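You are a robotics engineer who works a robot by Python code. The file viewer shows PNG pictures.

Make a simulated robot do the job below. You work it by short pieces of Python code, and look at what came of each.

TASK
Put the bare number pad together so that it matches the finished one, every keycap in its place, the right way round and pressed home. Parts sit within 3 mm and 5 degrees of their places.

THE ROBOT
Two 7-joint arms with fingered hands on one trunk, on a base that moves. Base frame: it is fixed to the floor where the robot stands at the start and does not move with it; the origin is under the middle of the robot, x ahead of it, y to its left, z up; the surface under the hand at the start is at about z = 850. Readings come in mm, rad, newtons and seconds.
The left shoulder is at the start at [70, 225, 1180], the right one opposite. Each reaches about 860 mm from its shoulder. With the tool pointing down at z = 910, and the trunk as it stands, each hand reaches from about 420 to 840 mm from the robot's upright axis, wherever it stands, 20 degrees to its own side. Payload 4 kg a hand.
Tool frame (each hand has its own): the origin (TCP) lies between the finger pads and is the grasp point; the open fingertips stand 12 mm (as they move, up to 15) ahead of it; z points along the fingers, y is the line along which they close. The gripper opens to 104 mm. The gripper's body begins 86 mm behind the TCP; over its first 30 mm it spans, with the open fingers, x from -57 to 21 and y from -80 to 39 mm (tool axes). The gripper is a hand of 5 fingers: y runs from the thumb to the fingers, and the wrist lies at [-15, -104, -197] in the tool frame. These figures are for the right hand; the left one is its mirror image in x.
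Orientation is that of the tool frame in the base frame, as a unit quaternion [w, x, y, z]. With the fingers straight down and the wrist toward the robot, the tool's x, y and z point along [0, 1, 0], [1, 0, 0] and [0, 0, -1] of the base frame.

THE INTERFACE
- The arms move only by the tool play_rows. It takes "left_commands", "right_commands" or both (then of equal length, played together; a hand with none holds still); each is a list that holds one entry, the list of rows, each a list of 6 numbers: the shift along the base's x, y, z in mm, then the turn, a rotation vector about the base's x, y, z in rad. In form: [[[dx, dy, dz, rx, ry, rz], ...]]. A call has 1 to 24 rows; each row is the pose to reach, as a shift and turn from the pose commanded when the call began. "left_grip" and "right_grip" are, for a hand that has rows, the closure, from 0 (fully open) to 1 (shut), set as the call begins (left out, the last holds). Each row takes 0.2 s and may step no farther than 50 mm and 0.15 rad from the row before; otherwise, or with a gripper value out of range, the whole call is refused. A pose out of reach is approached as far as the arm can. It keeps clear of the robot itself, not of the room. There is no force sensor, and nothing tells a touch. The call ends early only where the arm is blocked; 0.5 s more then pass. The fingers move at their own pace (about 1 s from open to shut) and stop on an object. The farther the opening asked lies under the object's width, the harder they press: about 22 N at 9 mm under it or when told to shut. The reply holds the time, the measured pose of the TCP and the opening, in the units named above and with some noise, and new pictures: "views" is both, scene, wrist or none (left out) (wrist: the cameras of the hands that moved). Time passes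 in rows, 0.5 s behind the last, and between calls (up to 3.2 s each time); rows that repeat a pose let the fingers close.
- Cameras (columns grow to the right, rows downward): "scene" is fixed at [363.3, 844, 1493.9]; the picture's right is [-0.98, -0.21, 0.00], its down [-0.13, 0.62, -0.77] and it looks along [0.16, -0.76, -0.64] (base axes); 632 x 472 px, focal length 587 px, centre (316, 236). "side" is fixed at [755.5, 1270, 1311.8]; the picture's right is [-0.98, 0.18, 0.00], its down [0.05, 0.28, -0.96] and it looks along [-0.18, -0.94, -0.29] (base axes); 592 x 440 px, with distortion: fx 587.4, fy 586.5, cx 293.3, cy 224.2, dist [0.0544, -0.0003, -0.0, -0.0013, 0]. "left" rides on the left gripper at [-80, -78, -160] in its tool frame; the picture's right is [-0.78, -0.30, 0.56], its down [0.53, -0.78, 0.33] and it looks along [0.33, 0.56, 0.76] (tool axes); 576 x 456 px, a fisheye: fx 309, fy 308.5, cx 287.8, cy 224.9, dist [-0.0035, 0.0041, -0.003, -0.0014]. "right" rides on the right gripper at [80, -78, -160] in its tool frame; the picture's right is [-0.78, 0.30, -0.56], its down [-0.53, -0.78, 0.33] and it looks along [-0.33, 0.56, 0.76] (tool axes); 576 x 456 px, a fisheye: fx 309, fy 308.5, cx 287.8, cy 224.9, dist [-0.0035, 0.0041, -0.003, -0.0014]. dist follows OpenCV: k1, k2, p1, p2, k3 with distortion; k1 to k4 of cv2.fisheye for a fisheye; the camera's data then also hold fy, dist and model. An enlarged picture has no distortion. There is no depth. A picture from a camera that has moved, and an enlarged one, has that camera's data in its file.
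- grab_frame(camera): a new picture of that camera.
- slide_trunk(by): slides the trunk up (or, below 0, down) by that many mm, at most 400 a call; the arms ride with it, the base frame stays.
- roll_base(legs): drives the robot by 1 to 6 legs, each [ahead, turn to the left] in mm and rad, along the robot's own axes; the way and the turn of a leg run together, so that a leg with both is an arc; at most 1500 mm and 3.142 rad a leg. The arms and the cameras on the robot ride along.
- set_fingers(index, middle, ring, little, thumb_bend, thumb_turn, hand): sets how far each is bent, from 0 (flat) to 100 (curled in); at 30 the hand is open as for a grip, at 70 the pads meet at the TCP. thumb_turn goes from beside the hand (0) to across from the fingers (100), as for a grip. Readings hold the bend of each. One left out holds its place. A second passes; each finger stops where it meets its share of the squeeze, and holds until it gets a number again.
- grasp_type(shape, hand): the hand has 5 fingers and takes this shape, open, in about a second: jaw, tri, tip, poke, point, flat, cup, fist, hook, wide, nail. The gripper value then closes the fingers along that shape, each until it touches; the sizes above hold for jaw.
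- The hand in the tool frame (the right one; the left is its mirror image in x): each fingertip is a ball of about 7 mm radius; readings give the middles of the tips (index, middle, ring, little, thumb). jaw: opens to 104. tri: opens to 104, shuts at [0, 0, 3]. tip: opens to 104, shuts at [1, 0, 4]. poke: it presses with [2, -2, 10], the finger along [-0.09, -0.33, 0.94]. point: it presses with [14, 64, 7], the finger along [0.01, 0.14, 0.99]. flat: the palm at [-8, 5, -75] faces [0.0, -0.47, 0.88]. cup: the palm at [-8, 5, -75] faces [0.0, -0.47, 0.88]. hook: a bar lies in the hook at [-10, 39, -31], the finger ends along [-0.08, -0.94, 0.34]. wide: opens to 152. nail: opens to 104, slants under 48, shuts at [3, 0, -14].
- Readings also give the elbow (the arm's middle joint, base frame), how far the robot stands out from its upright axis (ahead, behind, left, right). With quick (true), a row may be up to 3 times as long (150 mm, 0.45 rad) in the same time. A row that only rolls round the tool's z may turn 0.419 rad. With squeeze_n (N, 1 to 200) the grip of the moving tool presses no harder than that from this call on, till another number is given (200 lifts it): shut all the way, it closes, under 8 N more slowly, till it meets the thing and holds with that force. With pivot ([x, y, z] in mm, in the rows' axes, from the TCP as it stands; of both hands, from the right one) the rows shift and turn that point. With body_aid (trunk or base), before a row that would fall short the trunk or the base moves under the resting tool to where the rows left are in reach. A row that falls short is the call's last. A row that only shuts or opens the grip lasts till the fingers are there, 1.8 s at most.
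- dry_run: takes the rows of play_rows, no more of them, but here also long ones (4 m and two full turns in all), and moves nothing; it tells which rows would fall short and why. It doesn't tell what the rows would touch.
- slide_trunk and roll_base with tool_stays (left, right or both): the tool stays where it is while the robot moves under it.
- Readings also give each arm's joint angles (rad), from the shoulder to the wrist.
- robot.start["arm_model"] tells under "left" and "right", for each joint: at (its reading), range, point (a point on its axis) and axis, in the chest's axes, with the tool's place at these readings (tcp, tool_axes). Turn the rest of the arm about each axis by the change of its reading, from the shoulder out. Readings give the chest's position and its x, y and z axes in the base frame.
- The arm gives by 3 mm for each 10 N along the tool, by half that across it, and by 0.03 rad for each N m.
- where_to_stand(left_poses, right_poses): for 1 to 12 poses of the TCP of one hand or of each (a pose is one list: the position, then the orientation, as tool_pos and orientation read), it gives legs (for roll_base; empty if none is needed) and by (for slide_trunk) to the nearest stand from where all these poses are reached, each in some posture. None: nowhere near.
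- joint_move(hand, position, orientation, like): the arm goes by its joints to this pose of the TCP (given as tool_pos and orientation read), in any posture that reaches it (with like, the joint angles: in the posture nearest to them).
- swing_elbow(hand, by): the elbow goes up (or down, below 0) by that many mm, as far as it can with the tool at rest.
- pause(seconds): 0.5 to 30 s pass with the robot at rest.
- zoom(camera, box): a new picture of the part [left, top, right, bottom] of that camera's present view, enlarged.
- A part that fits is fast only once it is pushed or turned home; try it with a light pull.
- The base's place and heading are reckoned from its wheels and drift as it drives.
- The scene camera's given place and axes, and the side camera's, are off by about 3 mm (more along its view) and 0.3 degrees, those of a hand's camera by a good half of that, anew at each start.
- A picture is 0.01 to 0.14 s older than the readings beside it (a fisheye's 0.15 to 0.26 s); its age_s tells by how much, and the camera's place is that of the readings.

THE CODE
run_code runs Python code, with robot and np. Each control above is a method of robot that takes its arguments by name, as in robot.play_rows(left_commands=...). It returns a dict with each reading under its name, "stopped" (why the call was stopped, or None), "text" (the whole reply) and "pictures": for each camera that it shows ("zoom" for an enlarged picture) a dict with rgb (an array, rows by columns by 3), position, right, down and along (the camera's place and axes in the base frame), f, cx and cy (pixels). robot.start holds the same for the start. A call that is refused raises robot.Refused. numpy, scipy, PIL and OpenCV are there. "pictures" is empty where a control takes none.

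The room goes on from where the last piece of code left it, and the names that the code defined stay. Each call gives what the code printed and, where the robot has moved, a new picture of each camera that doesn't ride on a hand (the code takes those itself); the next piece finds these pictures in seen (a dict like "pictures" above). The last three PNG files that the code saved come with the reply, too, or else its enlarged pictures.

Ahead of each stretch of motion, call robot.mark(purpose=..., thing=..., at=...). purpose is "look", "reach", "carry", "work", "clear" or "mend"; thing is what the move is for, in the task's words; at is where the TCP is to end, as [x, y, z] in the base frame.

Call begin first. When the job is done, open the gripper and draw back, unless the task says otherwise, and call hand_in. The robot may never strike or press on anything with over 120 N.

Request:
begin()

```text
The code runs in /workdir/runs/start0.
t: 0.0
left_tool_pos: [473.8, 406.8, 1069.2]
left_orientation: [0.0, 0.707, 0.707, 0.0]
left_grip_width: 103.5
left_shape: jaw
left_bend: [30.0, 30.0, 30.0, 30.0, 30.0, 97.0]
left_fingertips: [[-6.5, 57.8, 2.7], [11.3, 58.6, 4.1], [27.2, 60.3, -0.7], [43.4, 56.5, -19.0], [0.6, -59.1, 1.6]]
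left_joint angles: [0.487, 1.272, -0.007, 2.049, 1.23, -1.559, 0.457]
left_elbow: [130.7, 537.3, 1100.8]
right_tool_pos: [632.7, -45.9, 1095.1]
right_orientation: [0.001, 0.707, 0.707, 0.0]
right_grip_width: 103.3
right_shape: jaw
right_bend: [30.0, 30.0, 30.0, 30.0, 30.0, 97.0]
right_fingertips: [[7.2, 57.9, 3.1], [-11.7, 58.5, 3.4], [-28.3, 59.0, -1.0], [-42.7, 57.9, -18.7], [-0.2, -59.5, 1.5]]
right_joint angles: [1.576, 0.34, -1.229, 1.48, -2.176, 1.6, -2.117]
right_elbow: [387.4, -320.4, 1189.6]
trunk travel left (down, up): [-675.0, 265.0]
robot x, y, heading: [-1.3, -4.1, 0.0]
stands out: [709.0, 270.0, 616.0, 392.0]
chest position: [1.7, 0.7, 1180.6]
chest axes: [[1.0, 0.0, -0.0002], [0.0, 1.0, -0.0002], [0.0002, 0.0002, 1.0]]
at 0 s; pictures: scene, side
```

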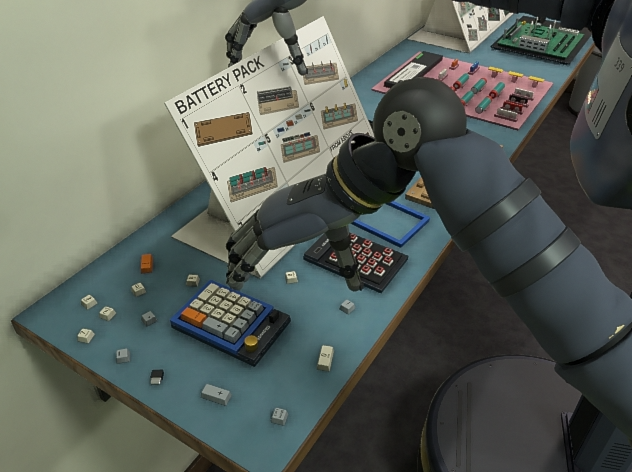

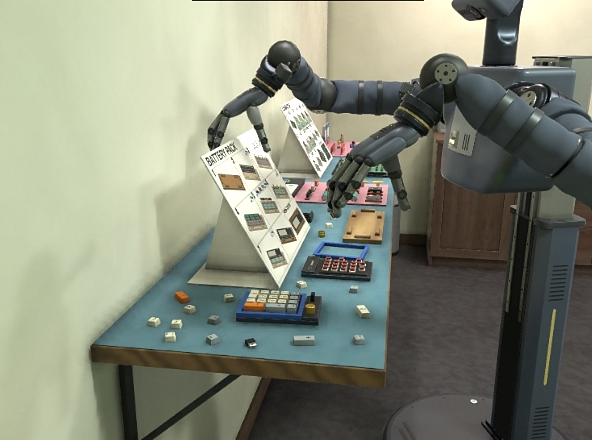

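```python
import numpy as np, cv2
from PIL import Image
print(robot.start.keys())
print(robot.start['text'][:200])
print(robot.start['arm_model'])
def save(pic,name):
    Image.fromarray(pic['rgb']).save(name)
z=robot.zoom(camera='scene',box=[160,260,310,380]); p=z['pictures']['zoom']; print({k:v for k,v in p.items() if k!='rgb'}, p['rgb'].shape); save(p,'a.png')
z=robot.zoom(camera='scene',box=[290,180,450,300]); p=z['pictures']['zoom']; save(p,'b.png')
z=robot.zoom(camera='scene',box=[60,240,220,400]); p=z['pictures']['zoom']; save(p,'c.png')
```

```text
dict_keys(['stopped', 'text', 't', 'left_tool_pos', 'left_orientation', 'left_grip_width', 'left_shape', 'left_bend', 'left_fingertips', 'left_joint angles', 'left_elbow', 'right_tool_pos', 'right_orientation', 'right_grip_width', 'right_shape', 'right_bend', 'right_fingertips', 'right_joint angles', 'right_elbow', 'trunk travel left (down, up)', 'robot x, y, heading', 'stands out', 'chest position', 'chest axes', 'pictures', 'arm_model'])
t: 0.0
left_tool_pos: [473.8, 406.8, 1069.2]
left_orientation: [0.0, 0.707, 0.707, 0.0]
left_grip_width: 103.5
left_shape: jaw
left_bend: [30.0, 30.0, 30.0, 30.0, 30.0, 97.0]
left_fingertips: [[-6.5, 
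{'left': {'at': [0.48712, 1.272, -0.00716, 2.04954, 1.23028, -1.5584, 0.45797], 'range': [[-1.15192, 2.96706], [-0.40143, 2.56563], [-2.56563, 2.56563], [0.03491, 2.51327], [-2.86234, 2.86234], [-2.00713, 2.00713], [-3.00197, 3.00197]], 'point': [[69.8, 154.8, 0.1], [69.8, 224.8, 0.1], [83.5, 319.4, -25.6], [133.0, 540.1, -76.4], [215.4, 513.2, -24.2], [368.0, 420.0, 87.5], [401.1, 420.0, 43.6]], 'axis': [[0.0, -1.0, -0.0002], [0.8836, -0.0001, 0.4682], [-0.1378, -0.9557, 0.2599], [0.4411, -0.2942, -0.8479], [-0.7236, 0.4422, -0.5299], [-0.3531, -0.8969, -0.2664], [-0.602, -0.0002, 0.7985]], 'slides': [False, False, False, False, False, False, False], 'tcp': [472.5, 405.0, -109.7], 'tool_axes': [[0.0, 1.0, 0.0002], [1.0, 0.0, 0.0002], [0.0002, 0.0002, -1.0]]}, 'right': {'at': [1.57603, 0.34121, -1.22871, 1.48074, -2.17555, 1.60012, -2.11708], 'range': [[-1.15192, 2.96706], [-0.40143, 2.56563], [-2.56563, 2.56563], [0.03491, 2.51327], [-2.86234, 2.86234], [-2.00713, 2.00713], [-3.00197, 3.00197]], 'point': [[69.8, -155.2, 0.0], [69.8, -225.2, 0.0], [163.1, -258.4, 0.5], [387.0, -317.9, 8.4], [444.6, -241.4, 41.3], [528.3, -61.4, 112.2], [561.4, -61.4, 68.3]], 'axis': [[0.0, -1.0, -0.0002], [0.0054, 0.0002, -1.0], [0.9423, -0.3346, 0.005], [-0.1173, -0.3163, 0.9414], [0.3968, 0.854, 0.3364], [-0.6822, 0.5196, -0.5144], [0.6023, 0.0003, -0.7983]], 'slides': [False, False, False, False, False, False, False], 'tcp': [632.8, -46.3, -85.0], 'tool_axes': [[-0.0001, 1.0, 0.0003], [1.0, 0.0001, 0.0006], [0.0006, 0.0003, -1.0]]}}
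{'position': array([ 363.3,  844. , 1493.9]), 'right': array([-0.9787, -0.2054,  0.    ]), 'down': array([-0.1306,  0.6221, -0.7719]), 'along': array([ 0.1585, -0.7555, -0.6357]), 'f': 2307.4, 'cx': 634.6, 'cy': -94.4, 'age_s': 0.126} (472, 632, 3)
at 0 s; pictures: a.png, b.png, c.png
```

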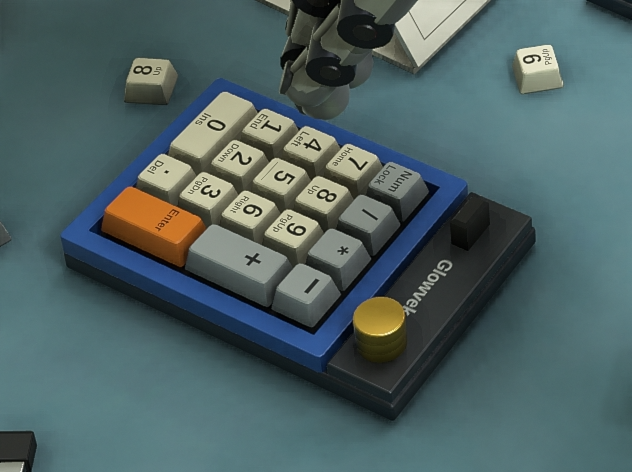

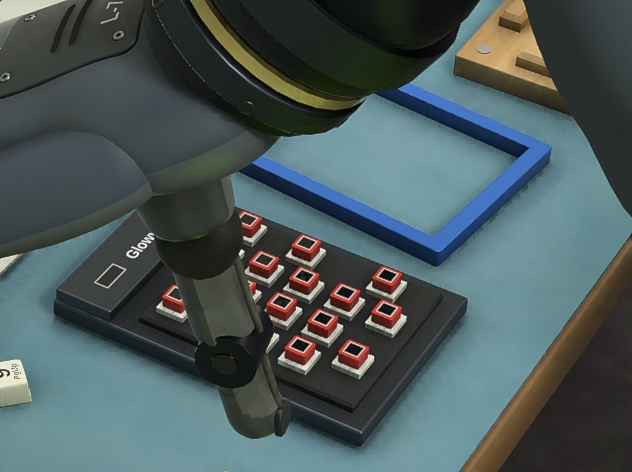

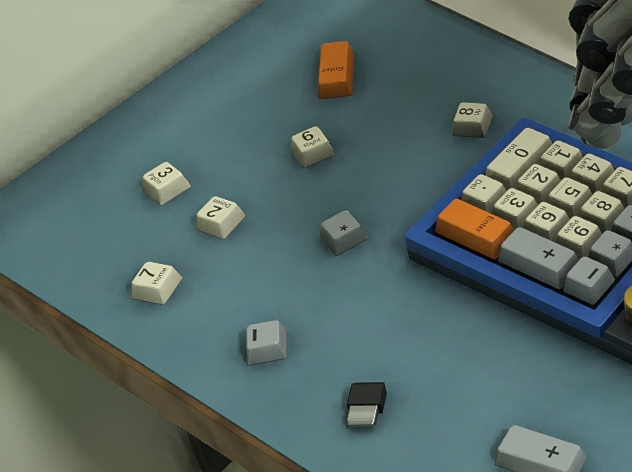

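```python
z=robot.zoom(camera='scene',box=[190,280,400,440]); p=z['pictures']['zoom']; save(p,'a.png')
z=robot.zoom(camera='side',box=[270,190,410,300]); p=z['pictures']['zoom']; save(p,'b.png')
z=robot.zoom(camera='side',box=[130,260,390,370]); p=z['pictures']['zoom']; save(p,'c.png')
```

```text
at 0 s; pictures: a.png, b.png, c.png
```

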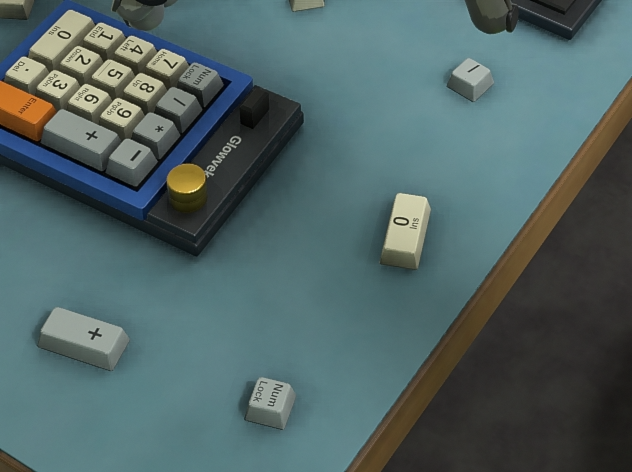

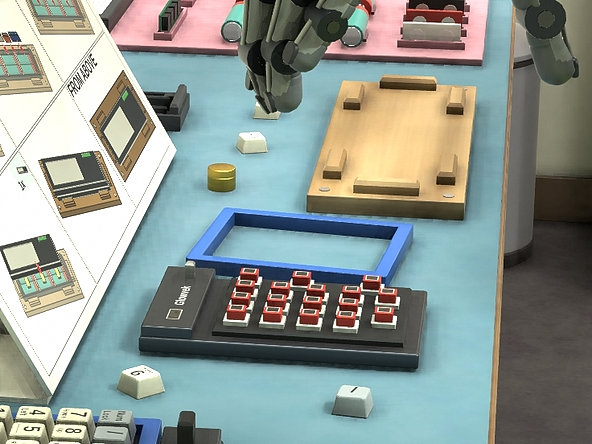

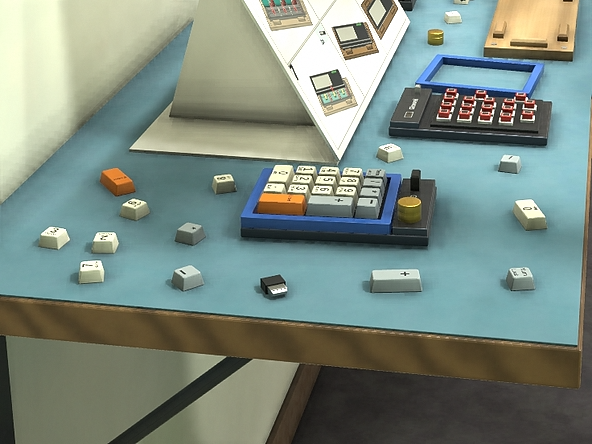

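```python
for c in ['left','right']:
    z=robot.grab_frame(camera=c); p=z['pictures'][c]; print({k:v for k,v in p.items() if k!='rgb'}); save(p,c+'.png')
```

```text
{'position': array([ 395.2,  325.8, 1229.6]), 'right': array([-0.2965, -0.7757, -0.5572]), 'down': array([-0.7765,  0.5354, -0.3322]), 'along': array([ 0.556 ,  0.3341, -0.7611]), 'f': 309.0, 'cx': 287.8, 'cy': 224.9, 'fy': 308.5, 'dist': array([-0.0035,  0.0041, -0.003 , -0.0014]), 'model': 'fisheye', 'age_s': 0.205}
{'position': array([ 556.6,   33.8, 1255.3]), 'right': array([ 0.296 , -0.7752,  0.558 ]), 'down': array([-0.7756, -0.5361, -0.3333]), 'along': array([ 0.5576, -0.3341, -0.7599]), 'f': 309.0, 'cx': 287.8, 'cy': 224.9, 'fy': 308.5, 'dist': array([-0.0035,  0.0041, -0.003 , -0.0014]), 'model': 'fisheye', 'age_s': 0.237}
at 0 s; pictures: left.png, right.png
```

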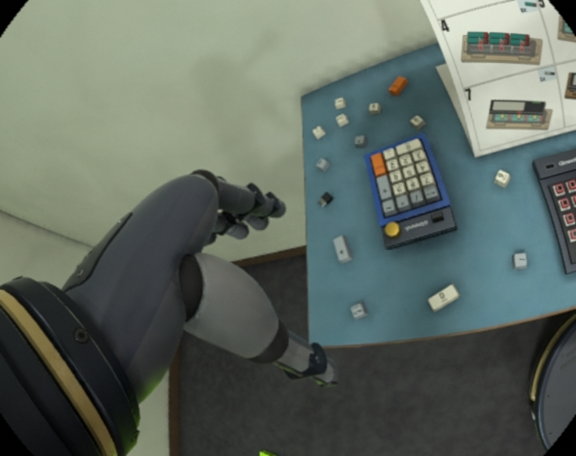

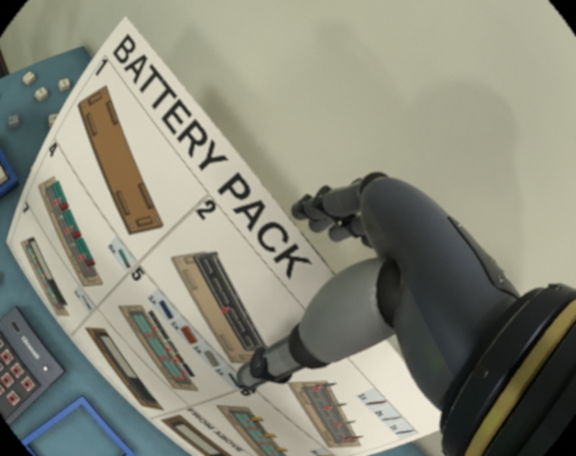

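```python
z=robot.zoom(camera='side',box=[280,180,380,255]); p=z['pictures']['zoom']; save(p,'a.png')
z=robot.zoom(camera='side',box=[270,130,400,230]); p=z['pictures']['zoom']; save(p,'b.png')
z=robot.zoom(camera='scene',box=[350,10,600,200]); p=z['pictures']['zoom']; save(p,'c.png')
```

```text
at 0 s; pictures: a.png, b.png, c.png
```

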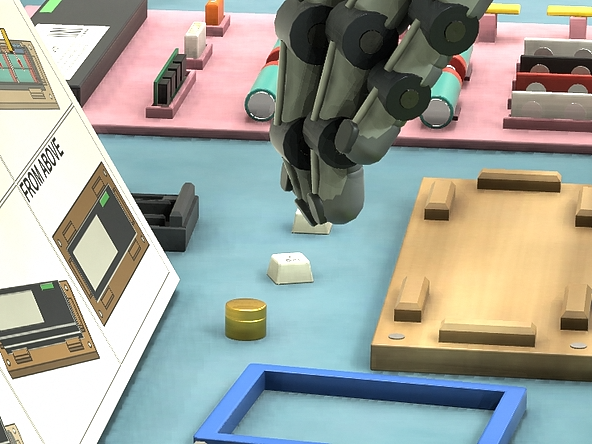

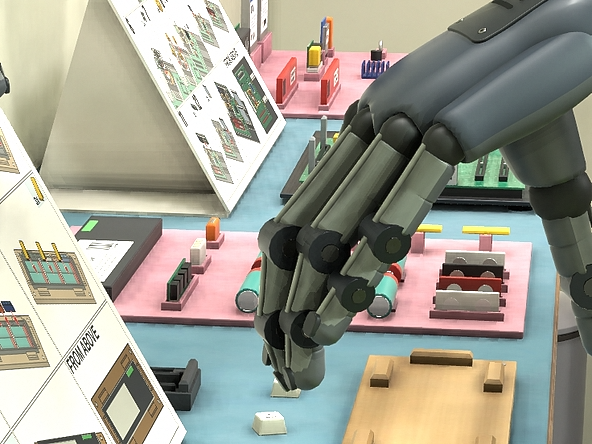

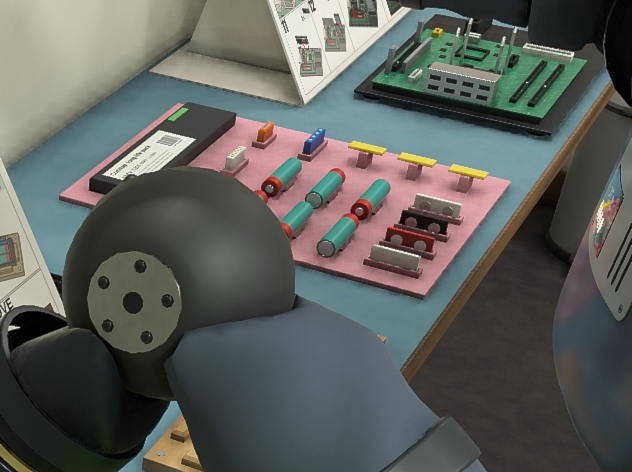

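```python
from scipy.spatial.transform import Rotation as Rot
import pickle, os
def camR(p): return np.array([p['right'],p['down'],p['along']],float)
def orth(p):
    R=camR(p); u,s,vt=np.linalg.svd(R); return u@vt
def proj(p,X):
    X=np.atleast_2d(np.array(X,float)); c=(X-np.array(p['position']))@orth(p).T
    fy=p.get('fy',p['f'])
    if p.get('model')=='fisheye':
        r=np.hypot(c[:,0],c[:,1]); th=np.arctan2(r,c[:,2]); k=p['dist']
        td=th*(1+k[0]*th**2+k[1]*th**4+k[2]*th**6+k[3]*th**8)
        s=td/np.maximum(r,1e-9); x=c[:,0]*s; y=c[:,1]*s
    else:
        x=c[:,0]/c[:,2]; y=c[:,1]/c[:,2]
        if p.get('dist') is not None:
            k1,k2,p1,p2,k3=p['dist']; r2=x*x+y*y; g=1+k1*r2+k2*r2**2+k3*r2**3
            x,y=x*g+2*p1*x*y+p2*(r2+2*x*x), y*g+p1*(r2+2*y*y)+2*p2*x*y
    return np.stack([p['f']*x+p['cx'],fy*y+p['cy']],1)
def ray(p,uv):
    uv=np.atleast_2d(np.array(uv,float)); fy=p.get('fy',p['f'])
    x=(uv[:,0]-p['cx'])/p['f']; y=(uv[:,1]-p['cy'])/fy
    if p.get('model')=='fisheye':
        td=np.hypot(x,y); th=td.copy(); k=p['dist']
        for i in range(10): th=td/(1+k[0]*th**2+k[1]*th**4+k[2]*th**6+k[3]*th**8)
        s=np.sin(th)/np.maximum(td,1e-9); d=np.stack([x*s,y*s,np.cos(th)],1)
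    else:
        if p.get('dist') is not None:
            K=np.eye(3); n=cv2.undistortPoints(np.stack([x,y],1)[:,None,:],K,np.array(p['dist'],float))[:,0]; x,y=n[:,0],n[:,1]
        d=np.stack([x,y,np.ones_like(x)],1); d/=np.linalg.norm(d,axis=1)[:,None]
    return d@orth(p)
def onz(p,uv,z):
    d=ray(p,uv); o=np.array(p['position'],float); t=(z-o[2])/d[:,2]; return o+d*t[:,None]
def tri(obs):
    A=np.zeros((3,3)); b=np.zeros(3)
    for p,uv in obs:
        d=ray(p,uv)[0]; M=np.eye(3)-np.outer(d,d); A+=M; b+=M@np.array(p['position'])
    X=np.linalg.solve(A,b)
    return X,[float(np.linalg.norm(np.cross(X-p['position'],ray(p,uv)[0]))) for p,uv in obs]
def ortho(p,z,x0,x1,y0,y1,s=2.0,grid=None):
    # top-down view: up = +x, left = +y
    H=int((x1-x0)*s); W=int((y1-y0)*s)
    X=x1-(np.arange(H)+.5)/s; Y=y1-(np.arange(W)+.5)/s
    XX,YY=np.meshgrid(X,Y,indexing='ij')
    uv=proj(p,np.stack([XX.ravel(),YY.ravel(),np.full(XX.size,z)],1)).reshape(H,W,2).astype(np.float32)
    im=cv2.remap(np.ascontiguousarray(p['rgb']),uv[...,0],uv[...,1],cv2.INTER_CUBIC)
    if grid:
        for x in np.arange(np.ceil(x0/grid)*grid,x1,grid):
            r=int((x1-x)*s); cv2.line(im,(0,r),(8,r),(255,255,0),1); cv2.putText(im,'%d'%x,(10,r+4),0,0.4,(255,255,0),1)
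        for y in np.arange(np.ceil(y0/grid)*grid,y1,grid):
            c=int((y1-y)*s); cv2.line(im,(c,0),(c,8),(255,255,0),1); cv2.putText(im,'%d'%y,(c-12,20),0,0.4,(255,255,0),1)
        for x in np.arange(np.ceil(x0/grid)*grid,x1,grid):
            for y in np.arange(np.ceil(y0/grid)*grid,y1,grid):
                cv2.circle(im,(int((y1-y)*s),int((x1-x)*s)),1,(255,0,0),-1)
    return im
def sv(im,name): Image.fromarray(im).save(name)
def grab(c): return robot.grab_frame(camera=c)['pictures'][c]
def zoom(c,box): return robot.zoom(camera=c,box=[int(round(b)) for b in box])['pictures']['zoom']
S=grab('scene'); D=grab('side'); L0=grab('left'); R0=grab('right')
sv(ortho(S,850,250,850,-450,450,1.3,50),'a.png')
sv(ortho(D,850,250,850,-450,450,1.3,50),'b.png')
sv(ortho(L0,850,250,850,-450,450,1.3,50),'c.png')
```

```text
at 0 s; pictures: a.png, b.png, c.png
```

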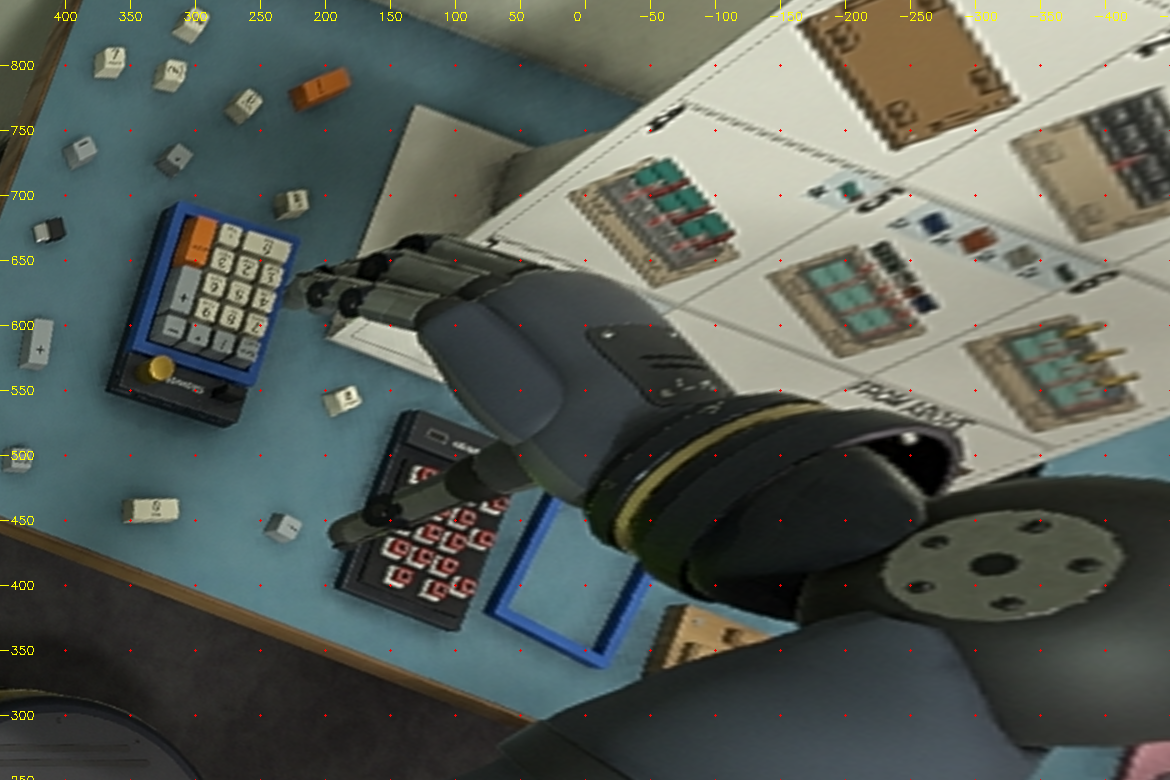

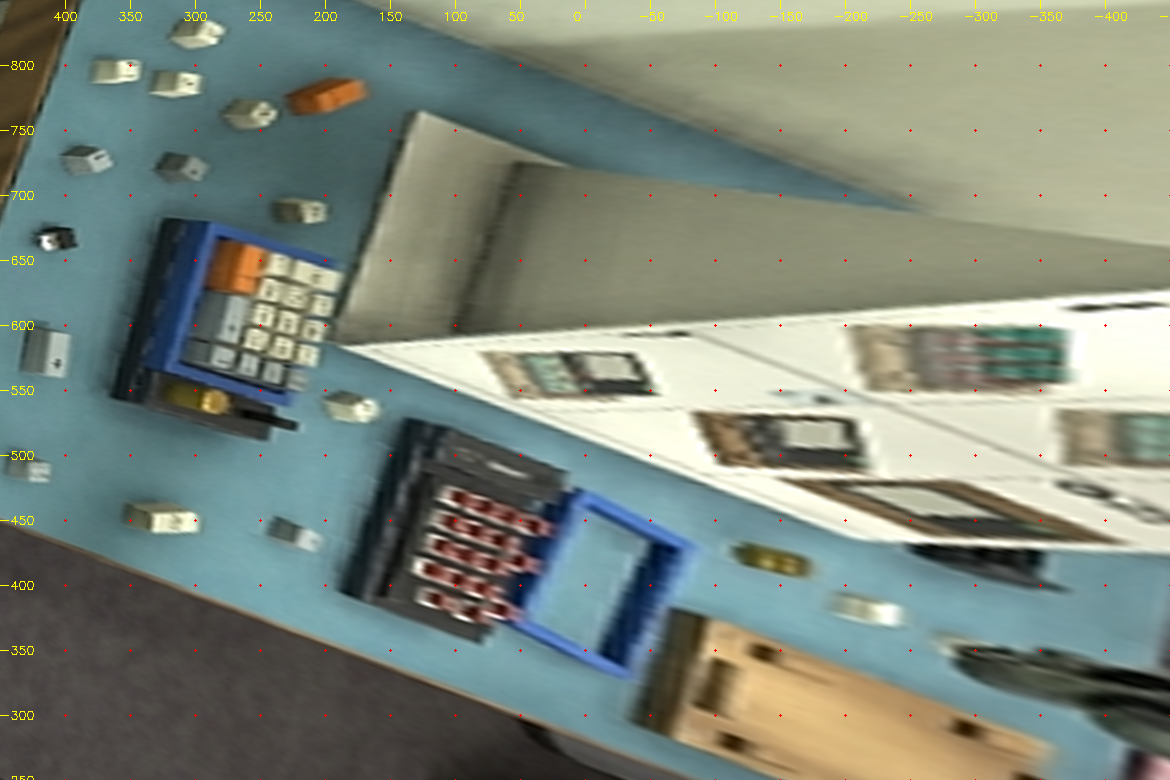

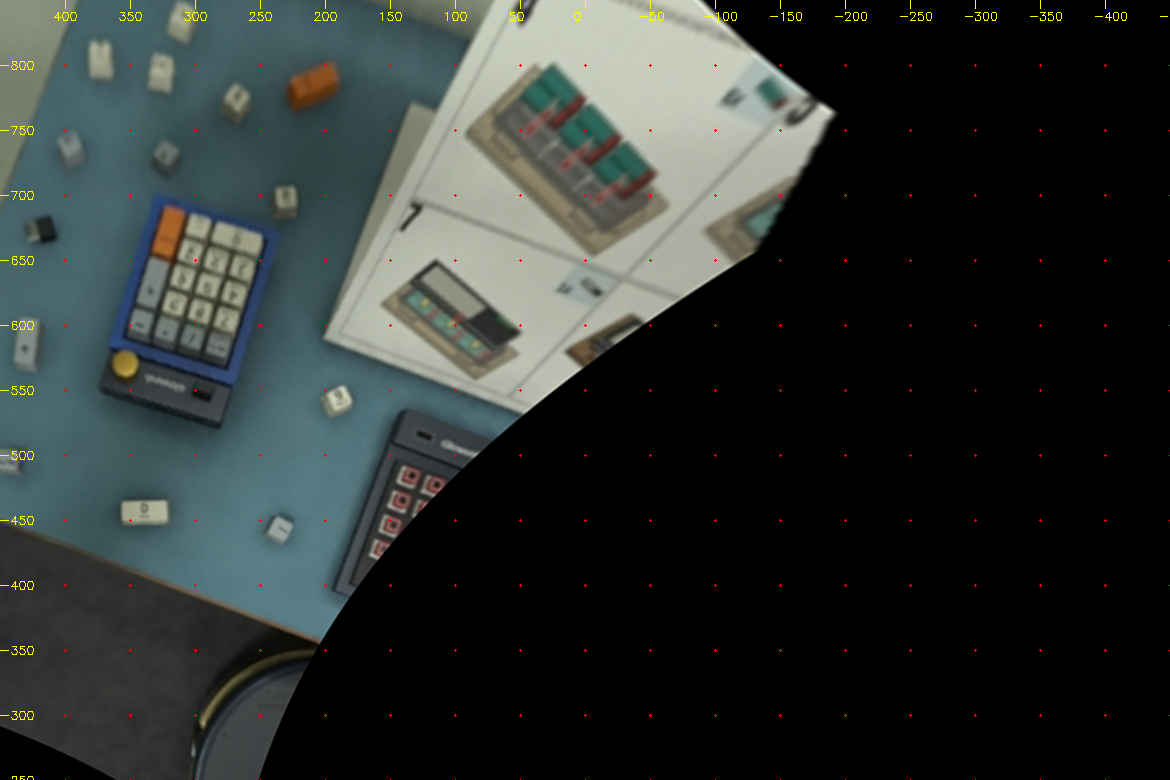

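```python
def zc(c,X,mag=6,P=None):
    P=P or {'scene':S,'side':D}.get(c) or grab(c)
    u,v=proj(P,X)[0]; H,W=P['rgb'].shape[:2]; w=W/mag/2; h=H/mag/2
    u=min(max(u,w),W-w); v=min(max(v,h),H-h)
    return zoom(c,[u-w,v-h,u+w,v+h])
def up(im,k=2): return cv2.resize(im,None,fx=k,fy=k,interpolation=cv2.INTER_CUBIC)
A1=zc('side',[610,300,865],6); sv(up(A1['rgb']),'a.png')
A2=zc('side',[450,110,865],6); sv(up(A2['rgb']),'b.png')
A3=zc('scene',[440,120,865],6); sv(up(A3['rgb']),'c.png')
```

```text
at 0 s; pictures: a.png, b.png, c.png
```

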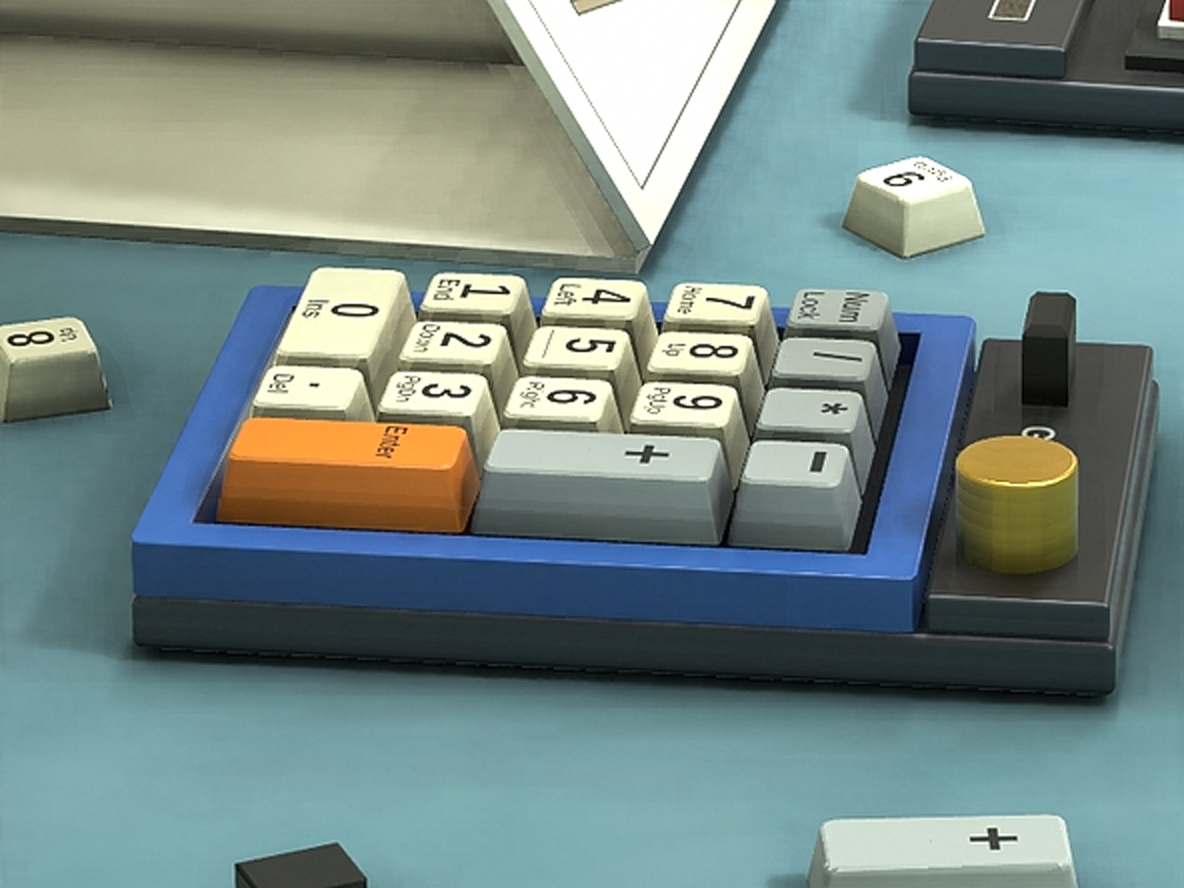

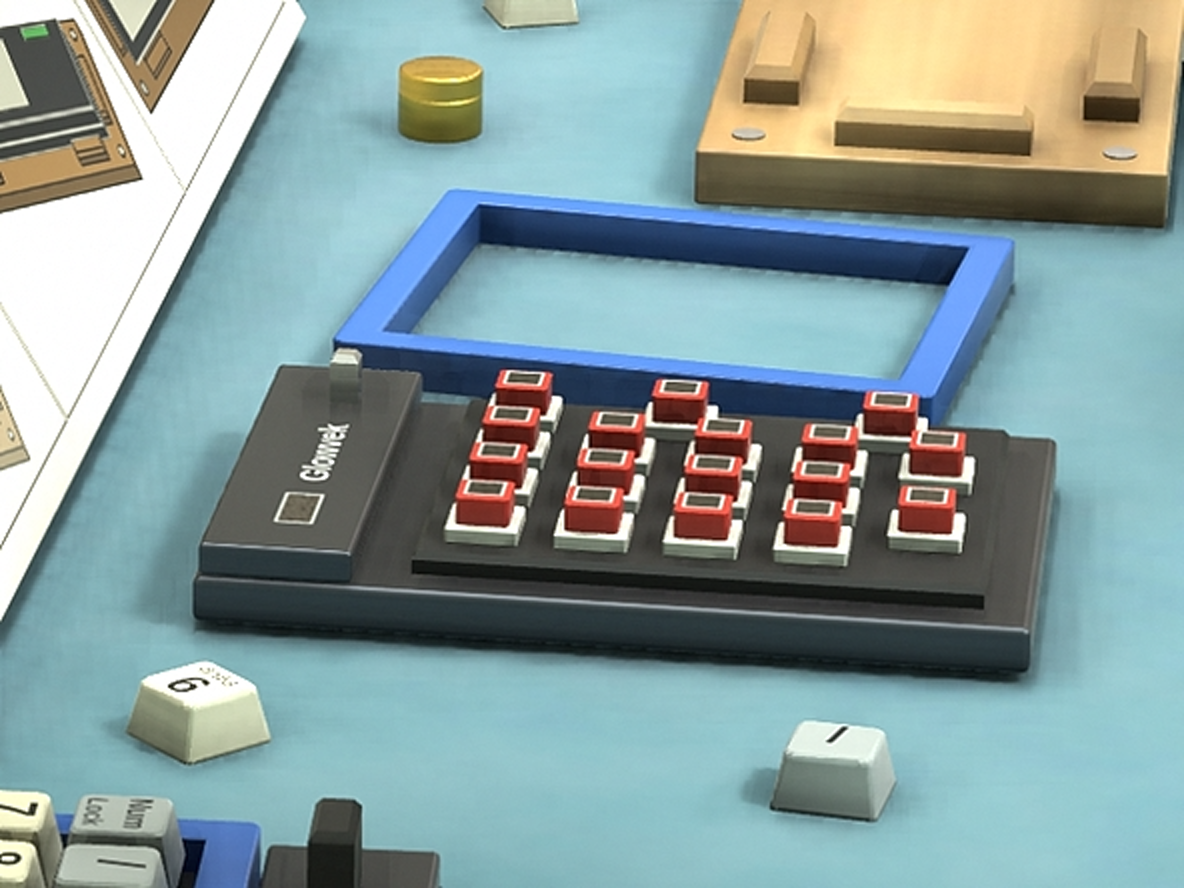

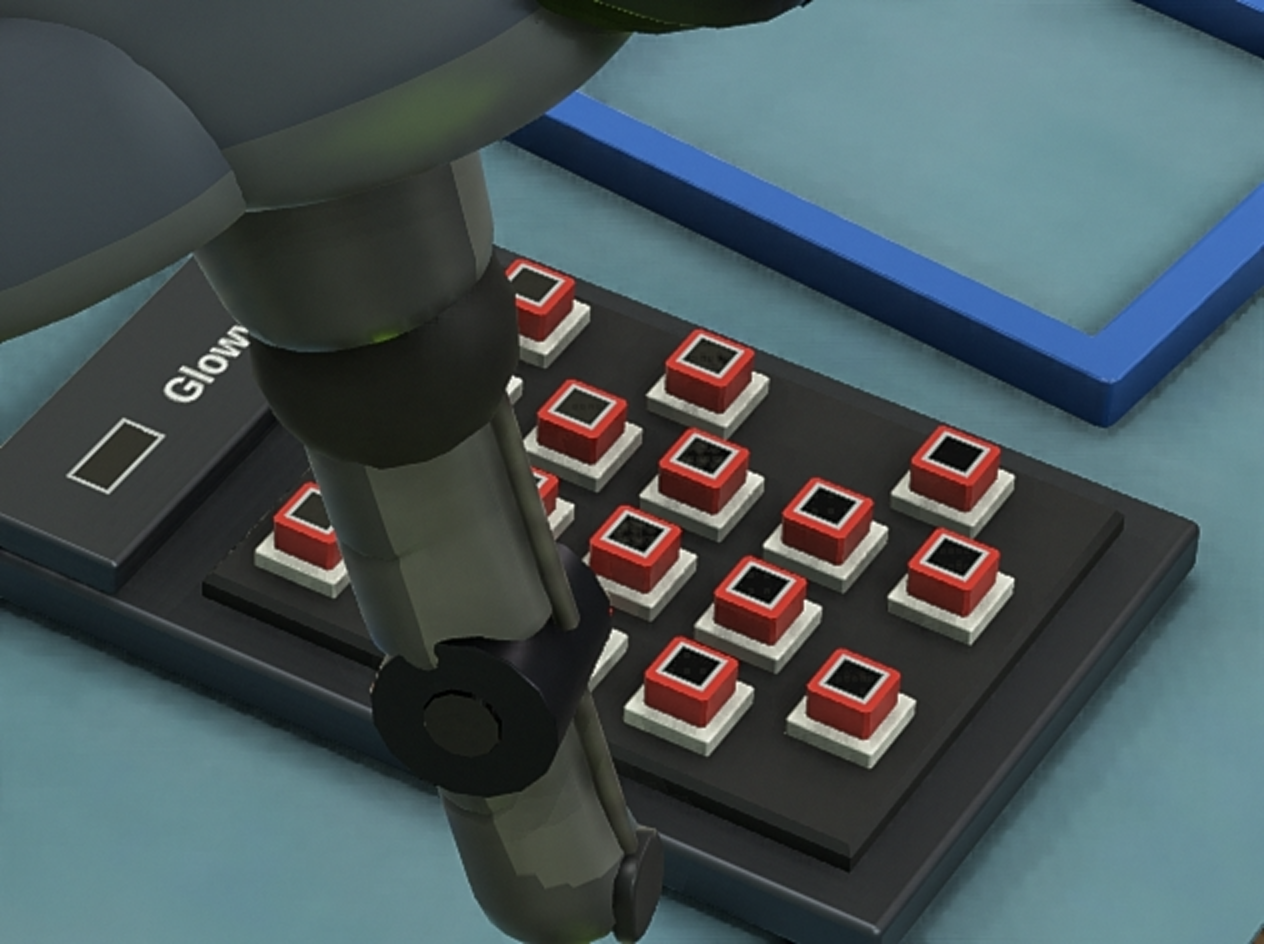

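```python
B1=zc('scene',[605,300,865],5); sv(up(B1['rgb']),'a.png')
B2=zc('left',[605,305,865],4.5); sv(up(B2['rgb']),'b.png')
B3=zc('scene',[675,412,853],6); B4=zc('side',[675,412,853],6); B5=zc('left',[675,412,853],6)
def crop(p,X,r=60,k=4):
    u,v=proj(p,X)[0]; M=np.array([[k,0,-(u-r)*k+ (k-1)/2],[0,k,-(v-r)*k+(k-1)/2]],float)
    return cv2.warpAffine(p['rgb'],M,(2*r*k,2*r*k),flags=cv2.INTER_CUBIC)
sv(np.hstack([crop(b,[675,412,853]) for b in (B3,B4,B5)]),'c.png')
print({k:v for k,v in B2.items() if k!='rgb'})
```

```text
{'position': array([ 395.2,  325.8, 1229.6]), 'right': array([-0.2965, -0.7757, -0.5572]), 'down': array([-0.7765,  0.5354, -0.3322]), 'along': array([ 0.556 ,  0.3341, -0.7611]), 'f': 1115.3, 'cx': -198.0, 'cy': 458.2, 'age_s': 0.205}
at 0 s; pictures: a.png, b.png, c.png
```

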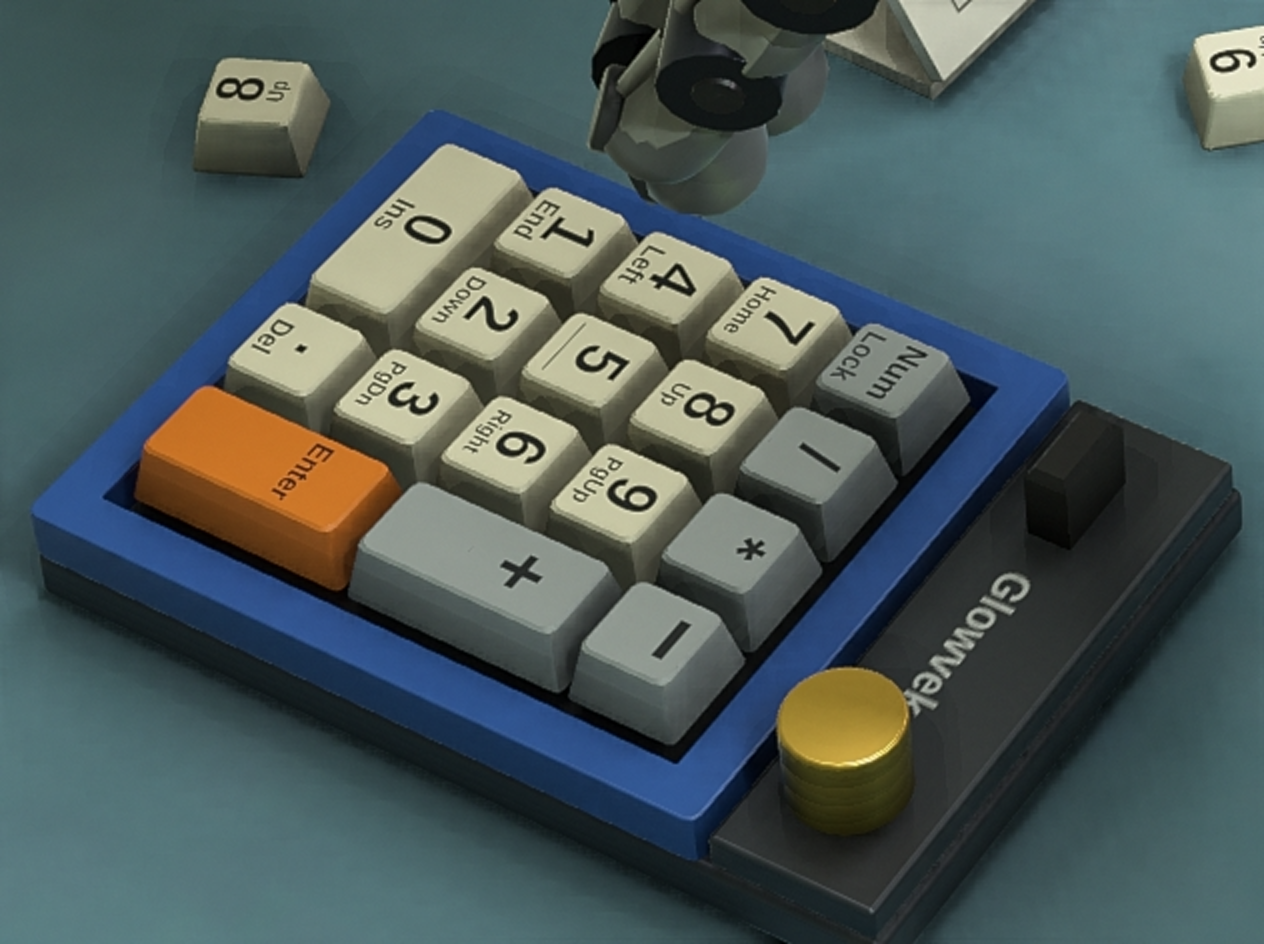

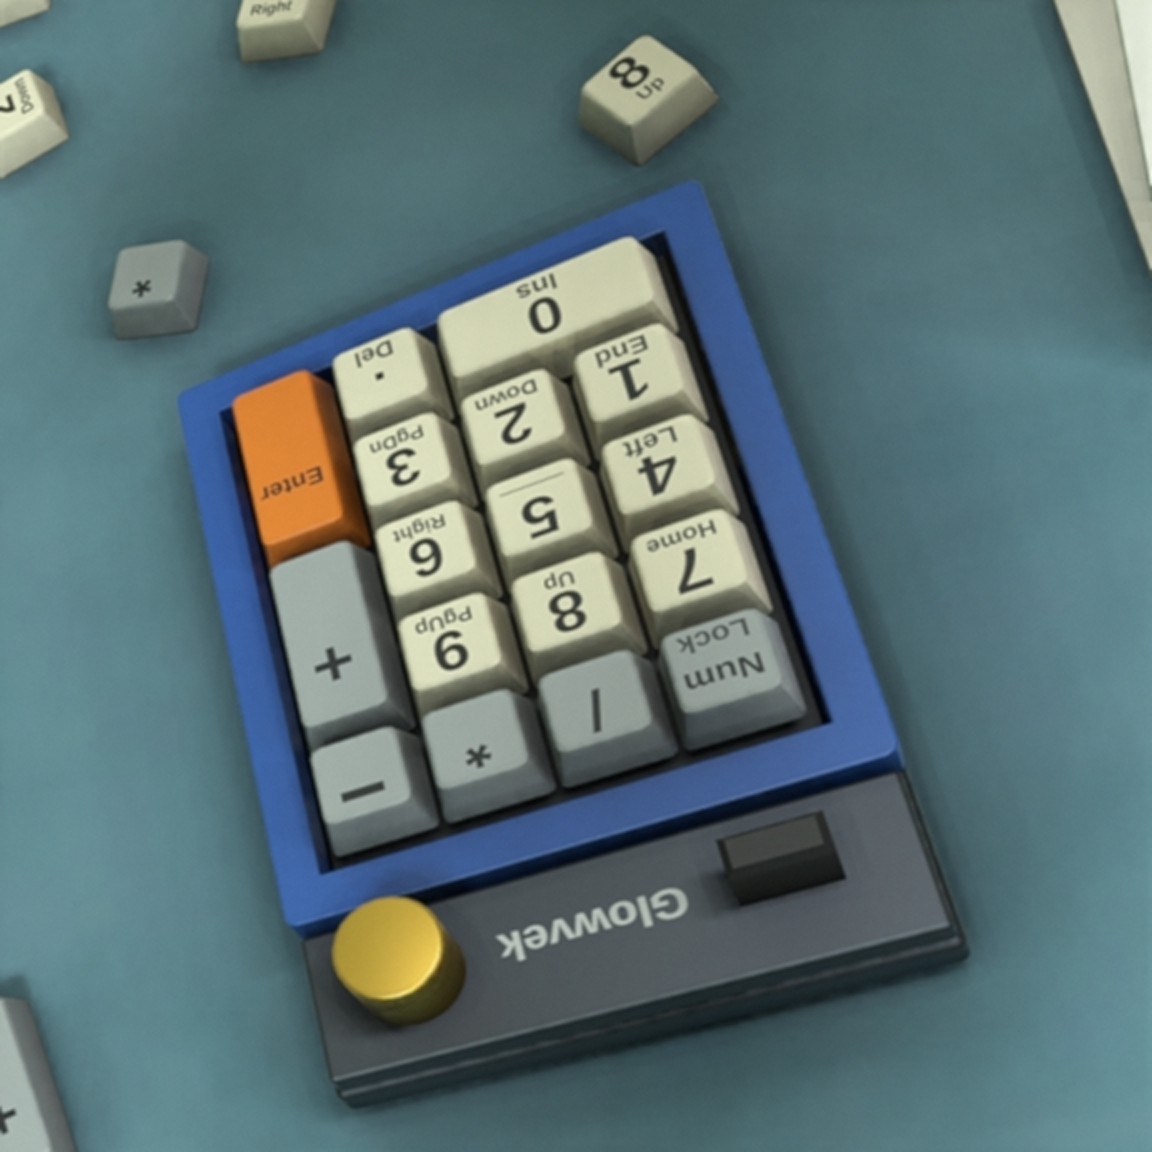

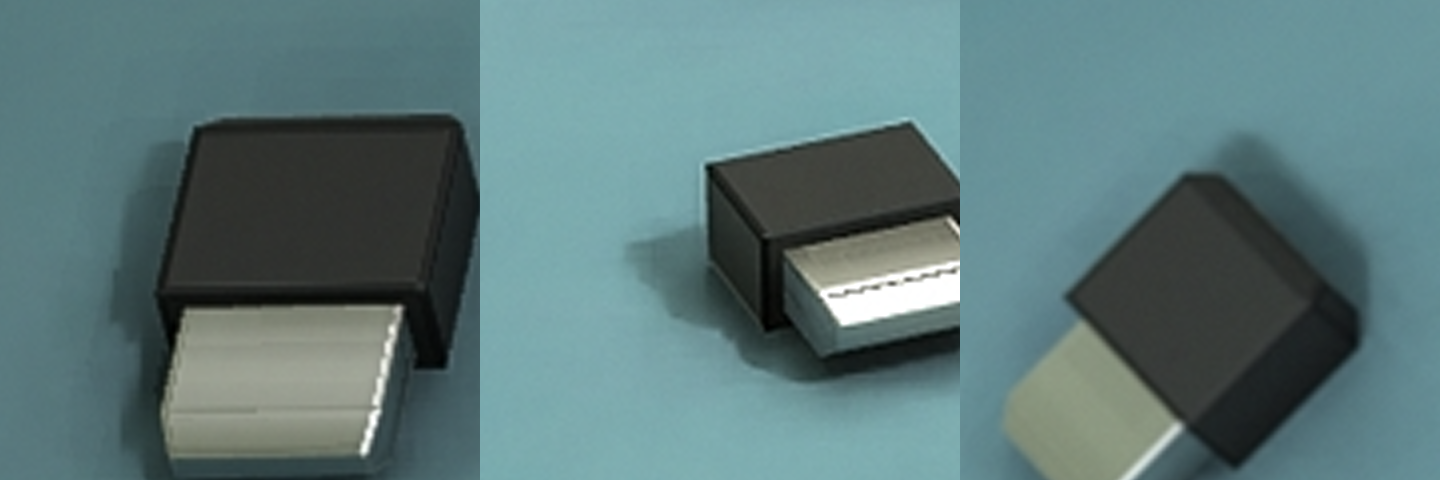

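```python
def h(uv,k=2): return ((np.array(uv,float)+.5)/k-.5)
pts={
'oBL':[(A1,(250,287)),(B1,(432,111)),(B2,(697,180))],
'oBR':[(A1,(133,541)),(B1,(33,513)),(B2,(178,393))],
'oTR':[(A1,(916,578)),(B1,(699,822)),(B2,(287,927))],
'oTL':[(A1,(976,317)),(B1,(1068,372)),(B2,(896,752))],
'iBR':[(A1,(193,522)),(B1,(103,496)),(B2,(219,410))],
'iTR':[(A1,(863,554)),(B1,(678,763)),(B2,(321,873))],
'iTL':[(A1,(921,333)),(B1,(998,387)),(B2,(831,721))],
'knobtop':[(A1,(1017,460)),(B1,(843,716)),(B2,(390,952))],
'headTR':[(A1,(1108,601)),(B1,(873,909)),(B2,(334,1080))],
'headTL':[(A1,(1152,346)),(B1,(1231,464)),(B2,(954,932))],
'easel':[(A1,(640,272)),(B1,(934,97))],
'plus':[(A1,(647,454)),(B1,(521,571)),(B2,(333,663))],
'star':[(A1,(833,409)),(B1,(751,549)),(B2,(478,756))],
'dot':[(A1,(314,384)),(B1,(301,349)),(B2,(379,376))],
'cap8':[(A1,(31,340)),(B1,(240,89)),(B2,(629,72))],
}
Q={}
for k,o in pts.items():
    X,e=tri([(p,h(uv)) for p,uv in o]); Q[k]=X; print(k,X.round(1),np.round(e,1), tri([(p,h(uv)) for p,uv in o[:2]])[0].round(1))
n=np.linalg.norm
print(n(Q['oBL']-Q['oBR']),n(Q['oTL']-Q['oTR']),n(Q['oBL']-Q['oTL']),n(Q['oBR']-Q['oTR']),n(Q['iTL']-Q['iTR']),n(Q['iBR']-Q['iTR']))
```

```text
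oBL [655.7 239.1 869. ] [0.7 0.8 0.2] [655.7 240.  869.6]
oBR [682.8 329.9 869.9] [1.2 0.7 0.5] [682.6 330.4 870. ]
oTR [573.  364.1 870.1] [0.8 0.7 0.1] [573.  364.4 870.3]
oTL [545.5 273.4 869.9] [1.  1.2 0.3] [545.7 274.3 870.5]
iBR [673.7 325.5 870.2] [1.3 1.1 0.3] [673.6 325.9 870.4]
iTR [578.9 354.6 869.8] [0.6 0.8 0.2] [579.  355.2 870.3]
iTL [555.1 277.7 869.7] [0.9 0.9 0.3] [555.1 278.8 870.3]
knobtop [555.3 351.  880.9] [0.5 1.3 0.8] [555.7 352.  881.8]
headTR [546.3 370.9 867.1] [0.8 1.1 0.5] [546.5 372.  868. ]
headTL [518.8 282.4 866.3] [0.4 1.3 0.9] [519.3 283.7 867.3]
easel [587.5 203.6 851.7] [0.9 0.9] [587.5 203.6 851.7]
plus [607.4 333.7 878.8] [1.  1.  0.2] [607.4 334.4 879.3]
star [577.6 323.  878.7] [0.9 1.  0.2] [577.6 323.8 879.3]
dot [652.5 299.9 878.9] [1.  0.9 0.2] [652.5 300.4 879.3]
cap8 [690.5 232.9 860.6] [1.3 1.  0.3] [690.3 233.3 860.7]
94.80188109556337 94.7666728247432 115.40606789708629 114.98665613556369 80.46706132565653 99.2189016669762
at 0 s; pictures: none, as the robot has not moved
```

```python
pts={
'sw1':[(A2,(813,508)),(A3,(691,663))],
'sw0':[(A2,(928,496)),(A3,(852,677))],
'swdot':[(A2,(938,438)),(A3,(953,555))],
'swEnter':[(A2,(890,400)),(A3,(955,451))],
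'swplus':[(A2,(681,387)),(A3,(709,354))],
'sw3':[(A2,(830,431)),(A3,(827,501))],
'sw2':[(A2,(822,468)),(A3,(760,581))],
'sw6':[(A2,(724,426)),(A3,(704,452))],
'sw9':[(A2,(617,419)),(A3,(582,404))],
'slot':[(A2,(298,508)),(A3,(116,455))],
'plateBL':[(A2,(984,595)),(A3,(850,855))],
'plateTL':[(A2,(412,561)),(A3,(203,579))],
'plateBLb':[(A2,(984,608)),(A3,(850,870))],
'baseBL':[(A2,(1029,628)),(A3,(878,928))],
'baseBR':[(A2,(1055,439)),(A3,(1197,524))],
'headBL':[(A2,(351,551)),(A3,(116,566))],
'white1':[(A2,(847,548)),(A3,(706,740))],
'frameo':[(A2,(938,396)),(A3,(1109,384))],
'frameob':[(A2,(938,428)),(A3,(1108,428))],
'framei':[(A2,(903,384)),(A3,(1095,336))],
}
for k,o in pts.items():
    X,e=tri([(p,h(uv)) for p,uv in o]); Q[k]=X; print(k,X.round(1),np.round(e,1))
print(n(Q['sw9']-Q['sw3'])/2, n(Q['sw2']-Q['sw3']), n(Q['sw1']-Q['sw3'])/2)
d=Q['plateTL']-Q['plateBL']; print(n(d),np.degrees(np.arctan2(d[1],d[0])))
d=Q['oTL']-Q['oBL']; print(n(d),np.degrees(np.arctan2(d[1],d[0])))
# close look at the left hand's fingertips from the fixed cameras
r=robot.start
def Rq(q): return Rot.from_quat([q[1],q[2],q[3],q[0]]).as_matrix()
Rl=Rq(r['left_orientation']); tl=np.array(r['left_tool_pos'])
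tips=np.array(r['left_fingertips'])@Rl.T+tl
ims=[]
for c in ['scene','side']:
    for i in (0,4):
        p=zc(c,tips[i],6); im=p['rgb'].copy()
        for t in tips:
            u,v=proj(p,t)[0]; rad=7*p['f']/((t-p['position'])@p['along'])
            cv2.circle(im,(int(u),int(v)),int(rad),(255,0,0),1)
        ims.append(cv2.resize(im,(632,472)))
sv(np.vstack([np.hstack(ims[:2]),np.hstack(ims[2:])]),'a.png')
```

```text
sw1 [425.6 166.4 873.2] [0.4 0.4]
sw0 [404.6 165.  873.4] [0.4 0.4]
swdot [394.5 138.4 873.6] [0.2 0.2]
swEnter [396.7 116.4 872.9] [0.2 0.2]
swplus [432.1 103.4 873.2] [0.3 0.3]
sw3 [412.2 131.  873.5] [0.3 0.3]
sw2 [418.9 149.  873.6] [0.3 0.3]
sw6 [429.8 124.1 873.2] [0.4 0.4]
sw9 [447.6 117.5 873.2] [0.3 0.3]
slot [509.2 133.9 866.8] [0.4 0.4]
plateBL [401.3 188.2 863.8] [0.3 0.3]
plateTL [493.2 152.6 863.1] [0.6 0.6]
plateBLb [401.2 188.4 861.5] [0.2 0.2]
baseBL [396.4 198.1 861.3] [0.3 0.3]
baseBR [363.3 110.7 861. ] [0. 0.]
headBL [504.7 156.3 867. ] [0.3 0.3]
white1 [422.1 176.2 869.2] [0.2 0.2]
frameo [377.6  83.9 860.9] [0.5 0.5]
frameob [377.4  85.5 854.8] [0.1 0.1]
framei [380.6  71.6 859.1] [0.5 0.5]
18.932443406357287 19.181124797133037 18.944573468567683
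98.57742633780153 -21.200515351030557
115.40606789708629 162.69871296491078
at 0 s; pictures: a.png
```

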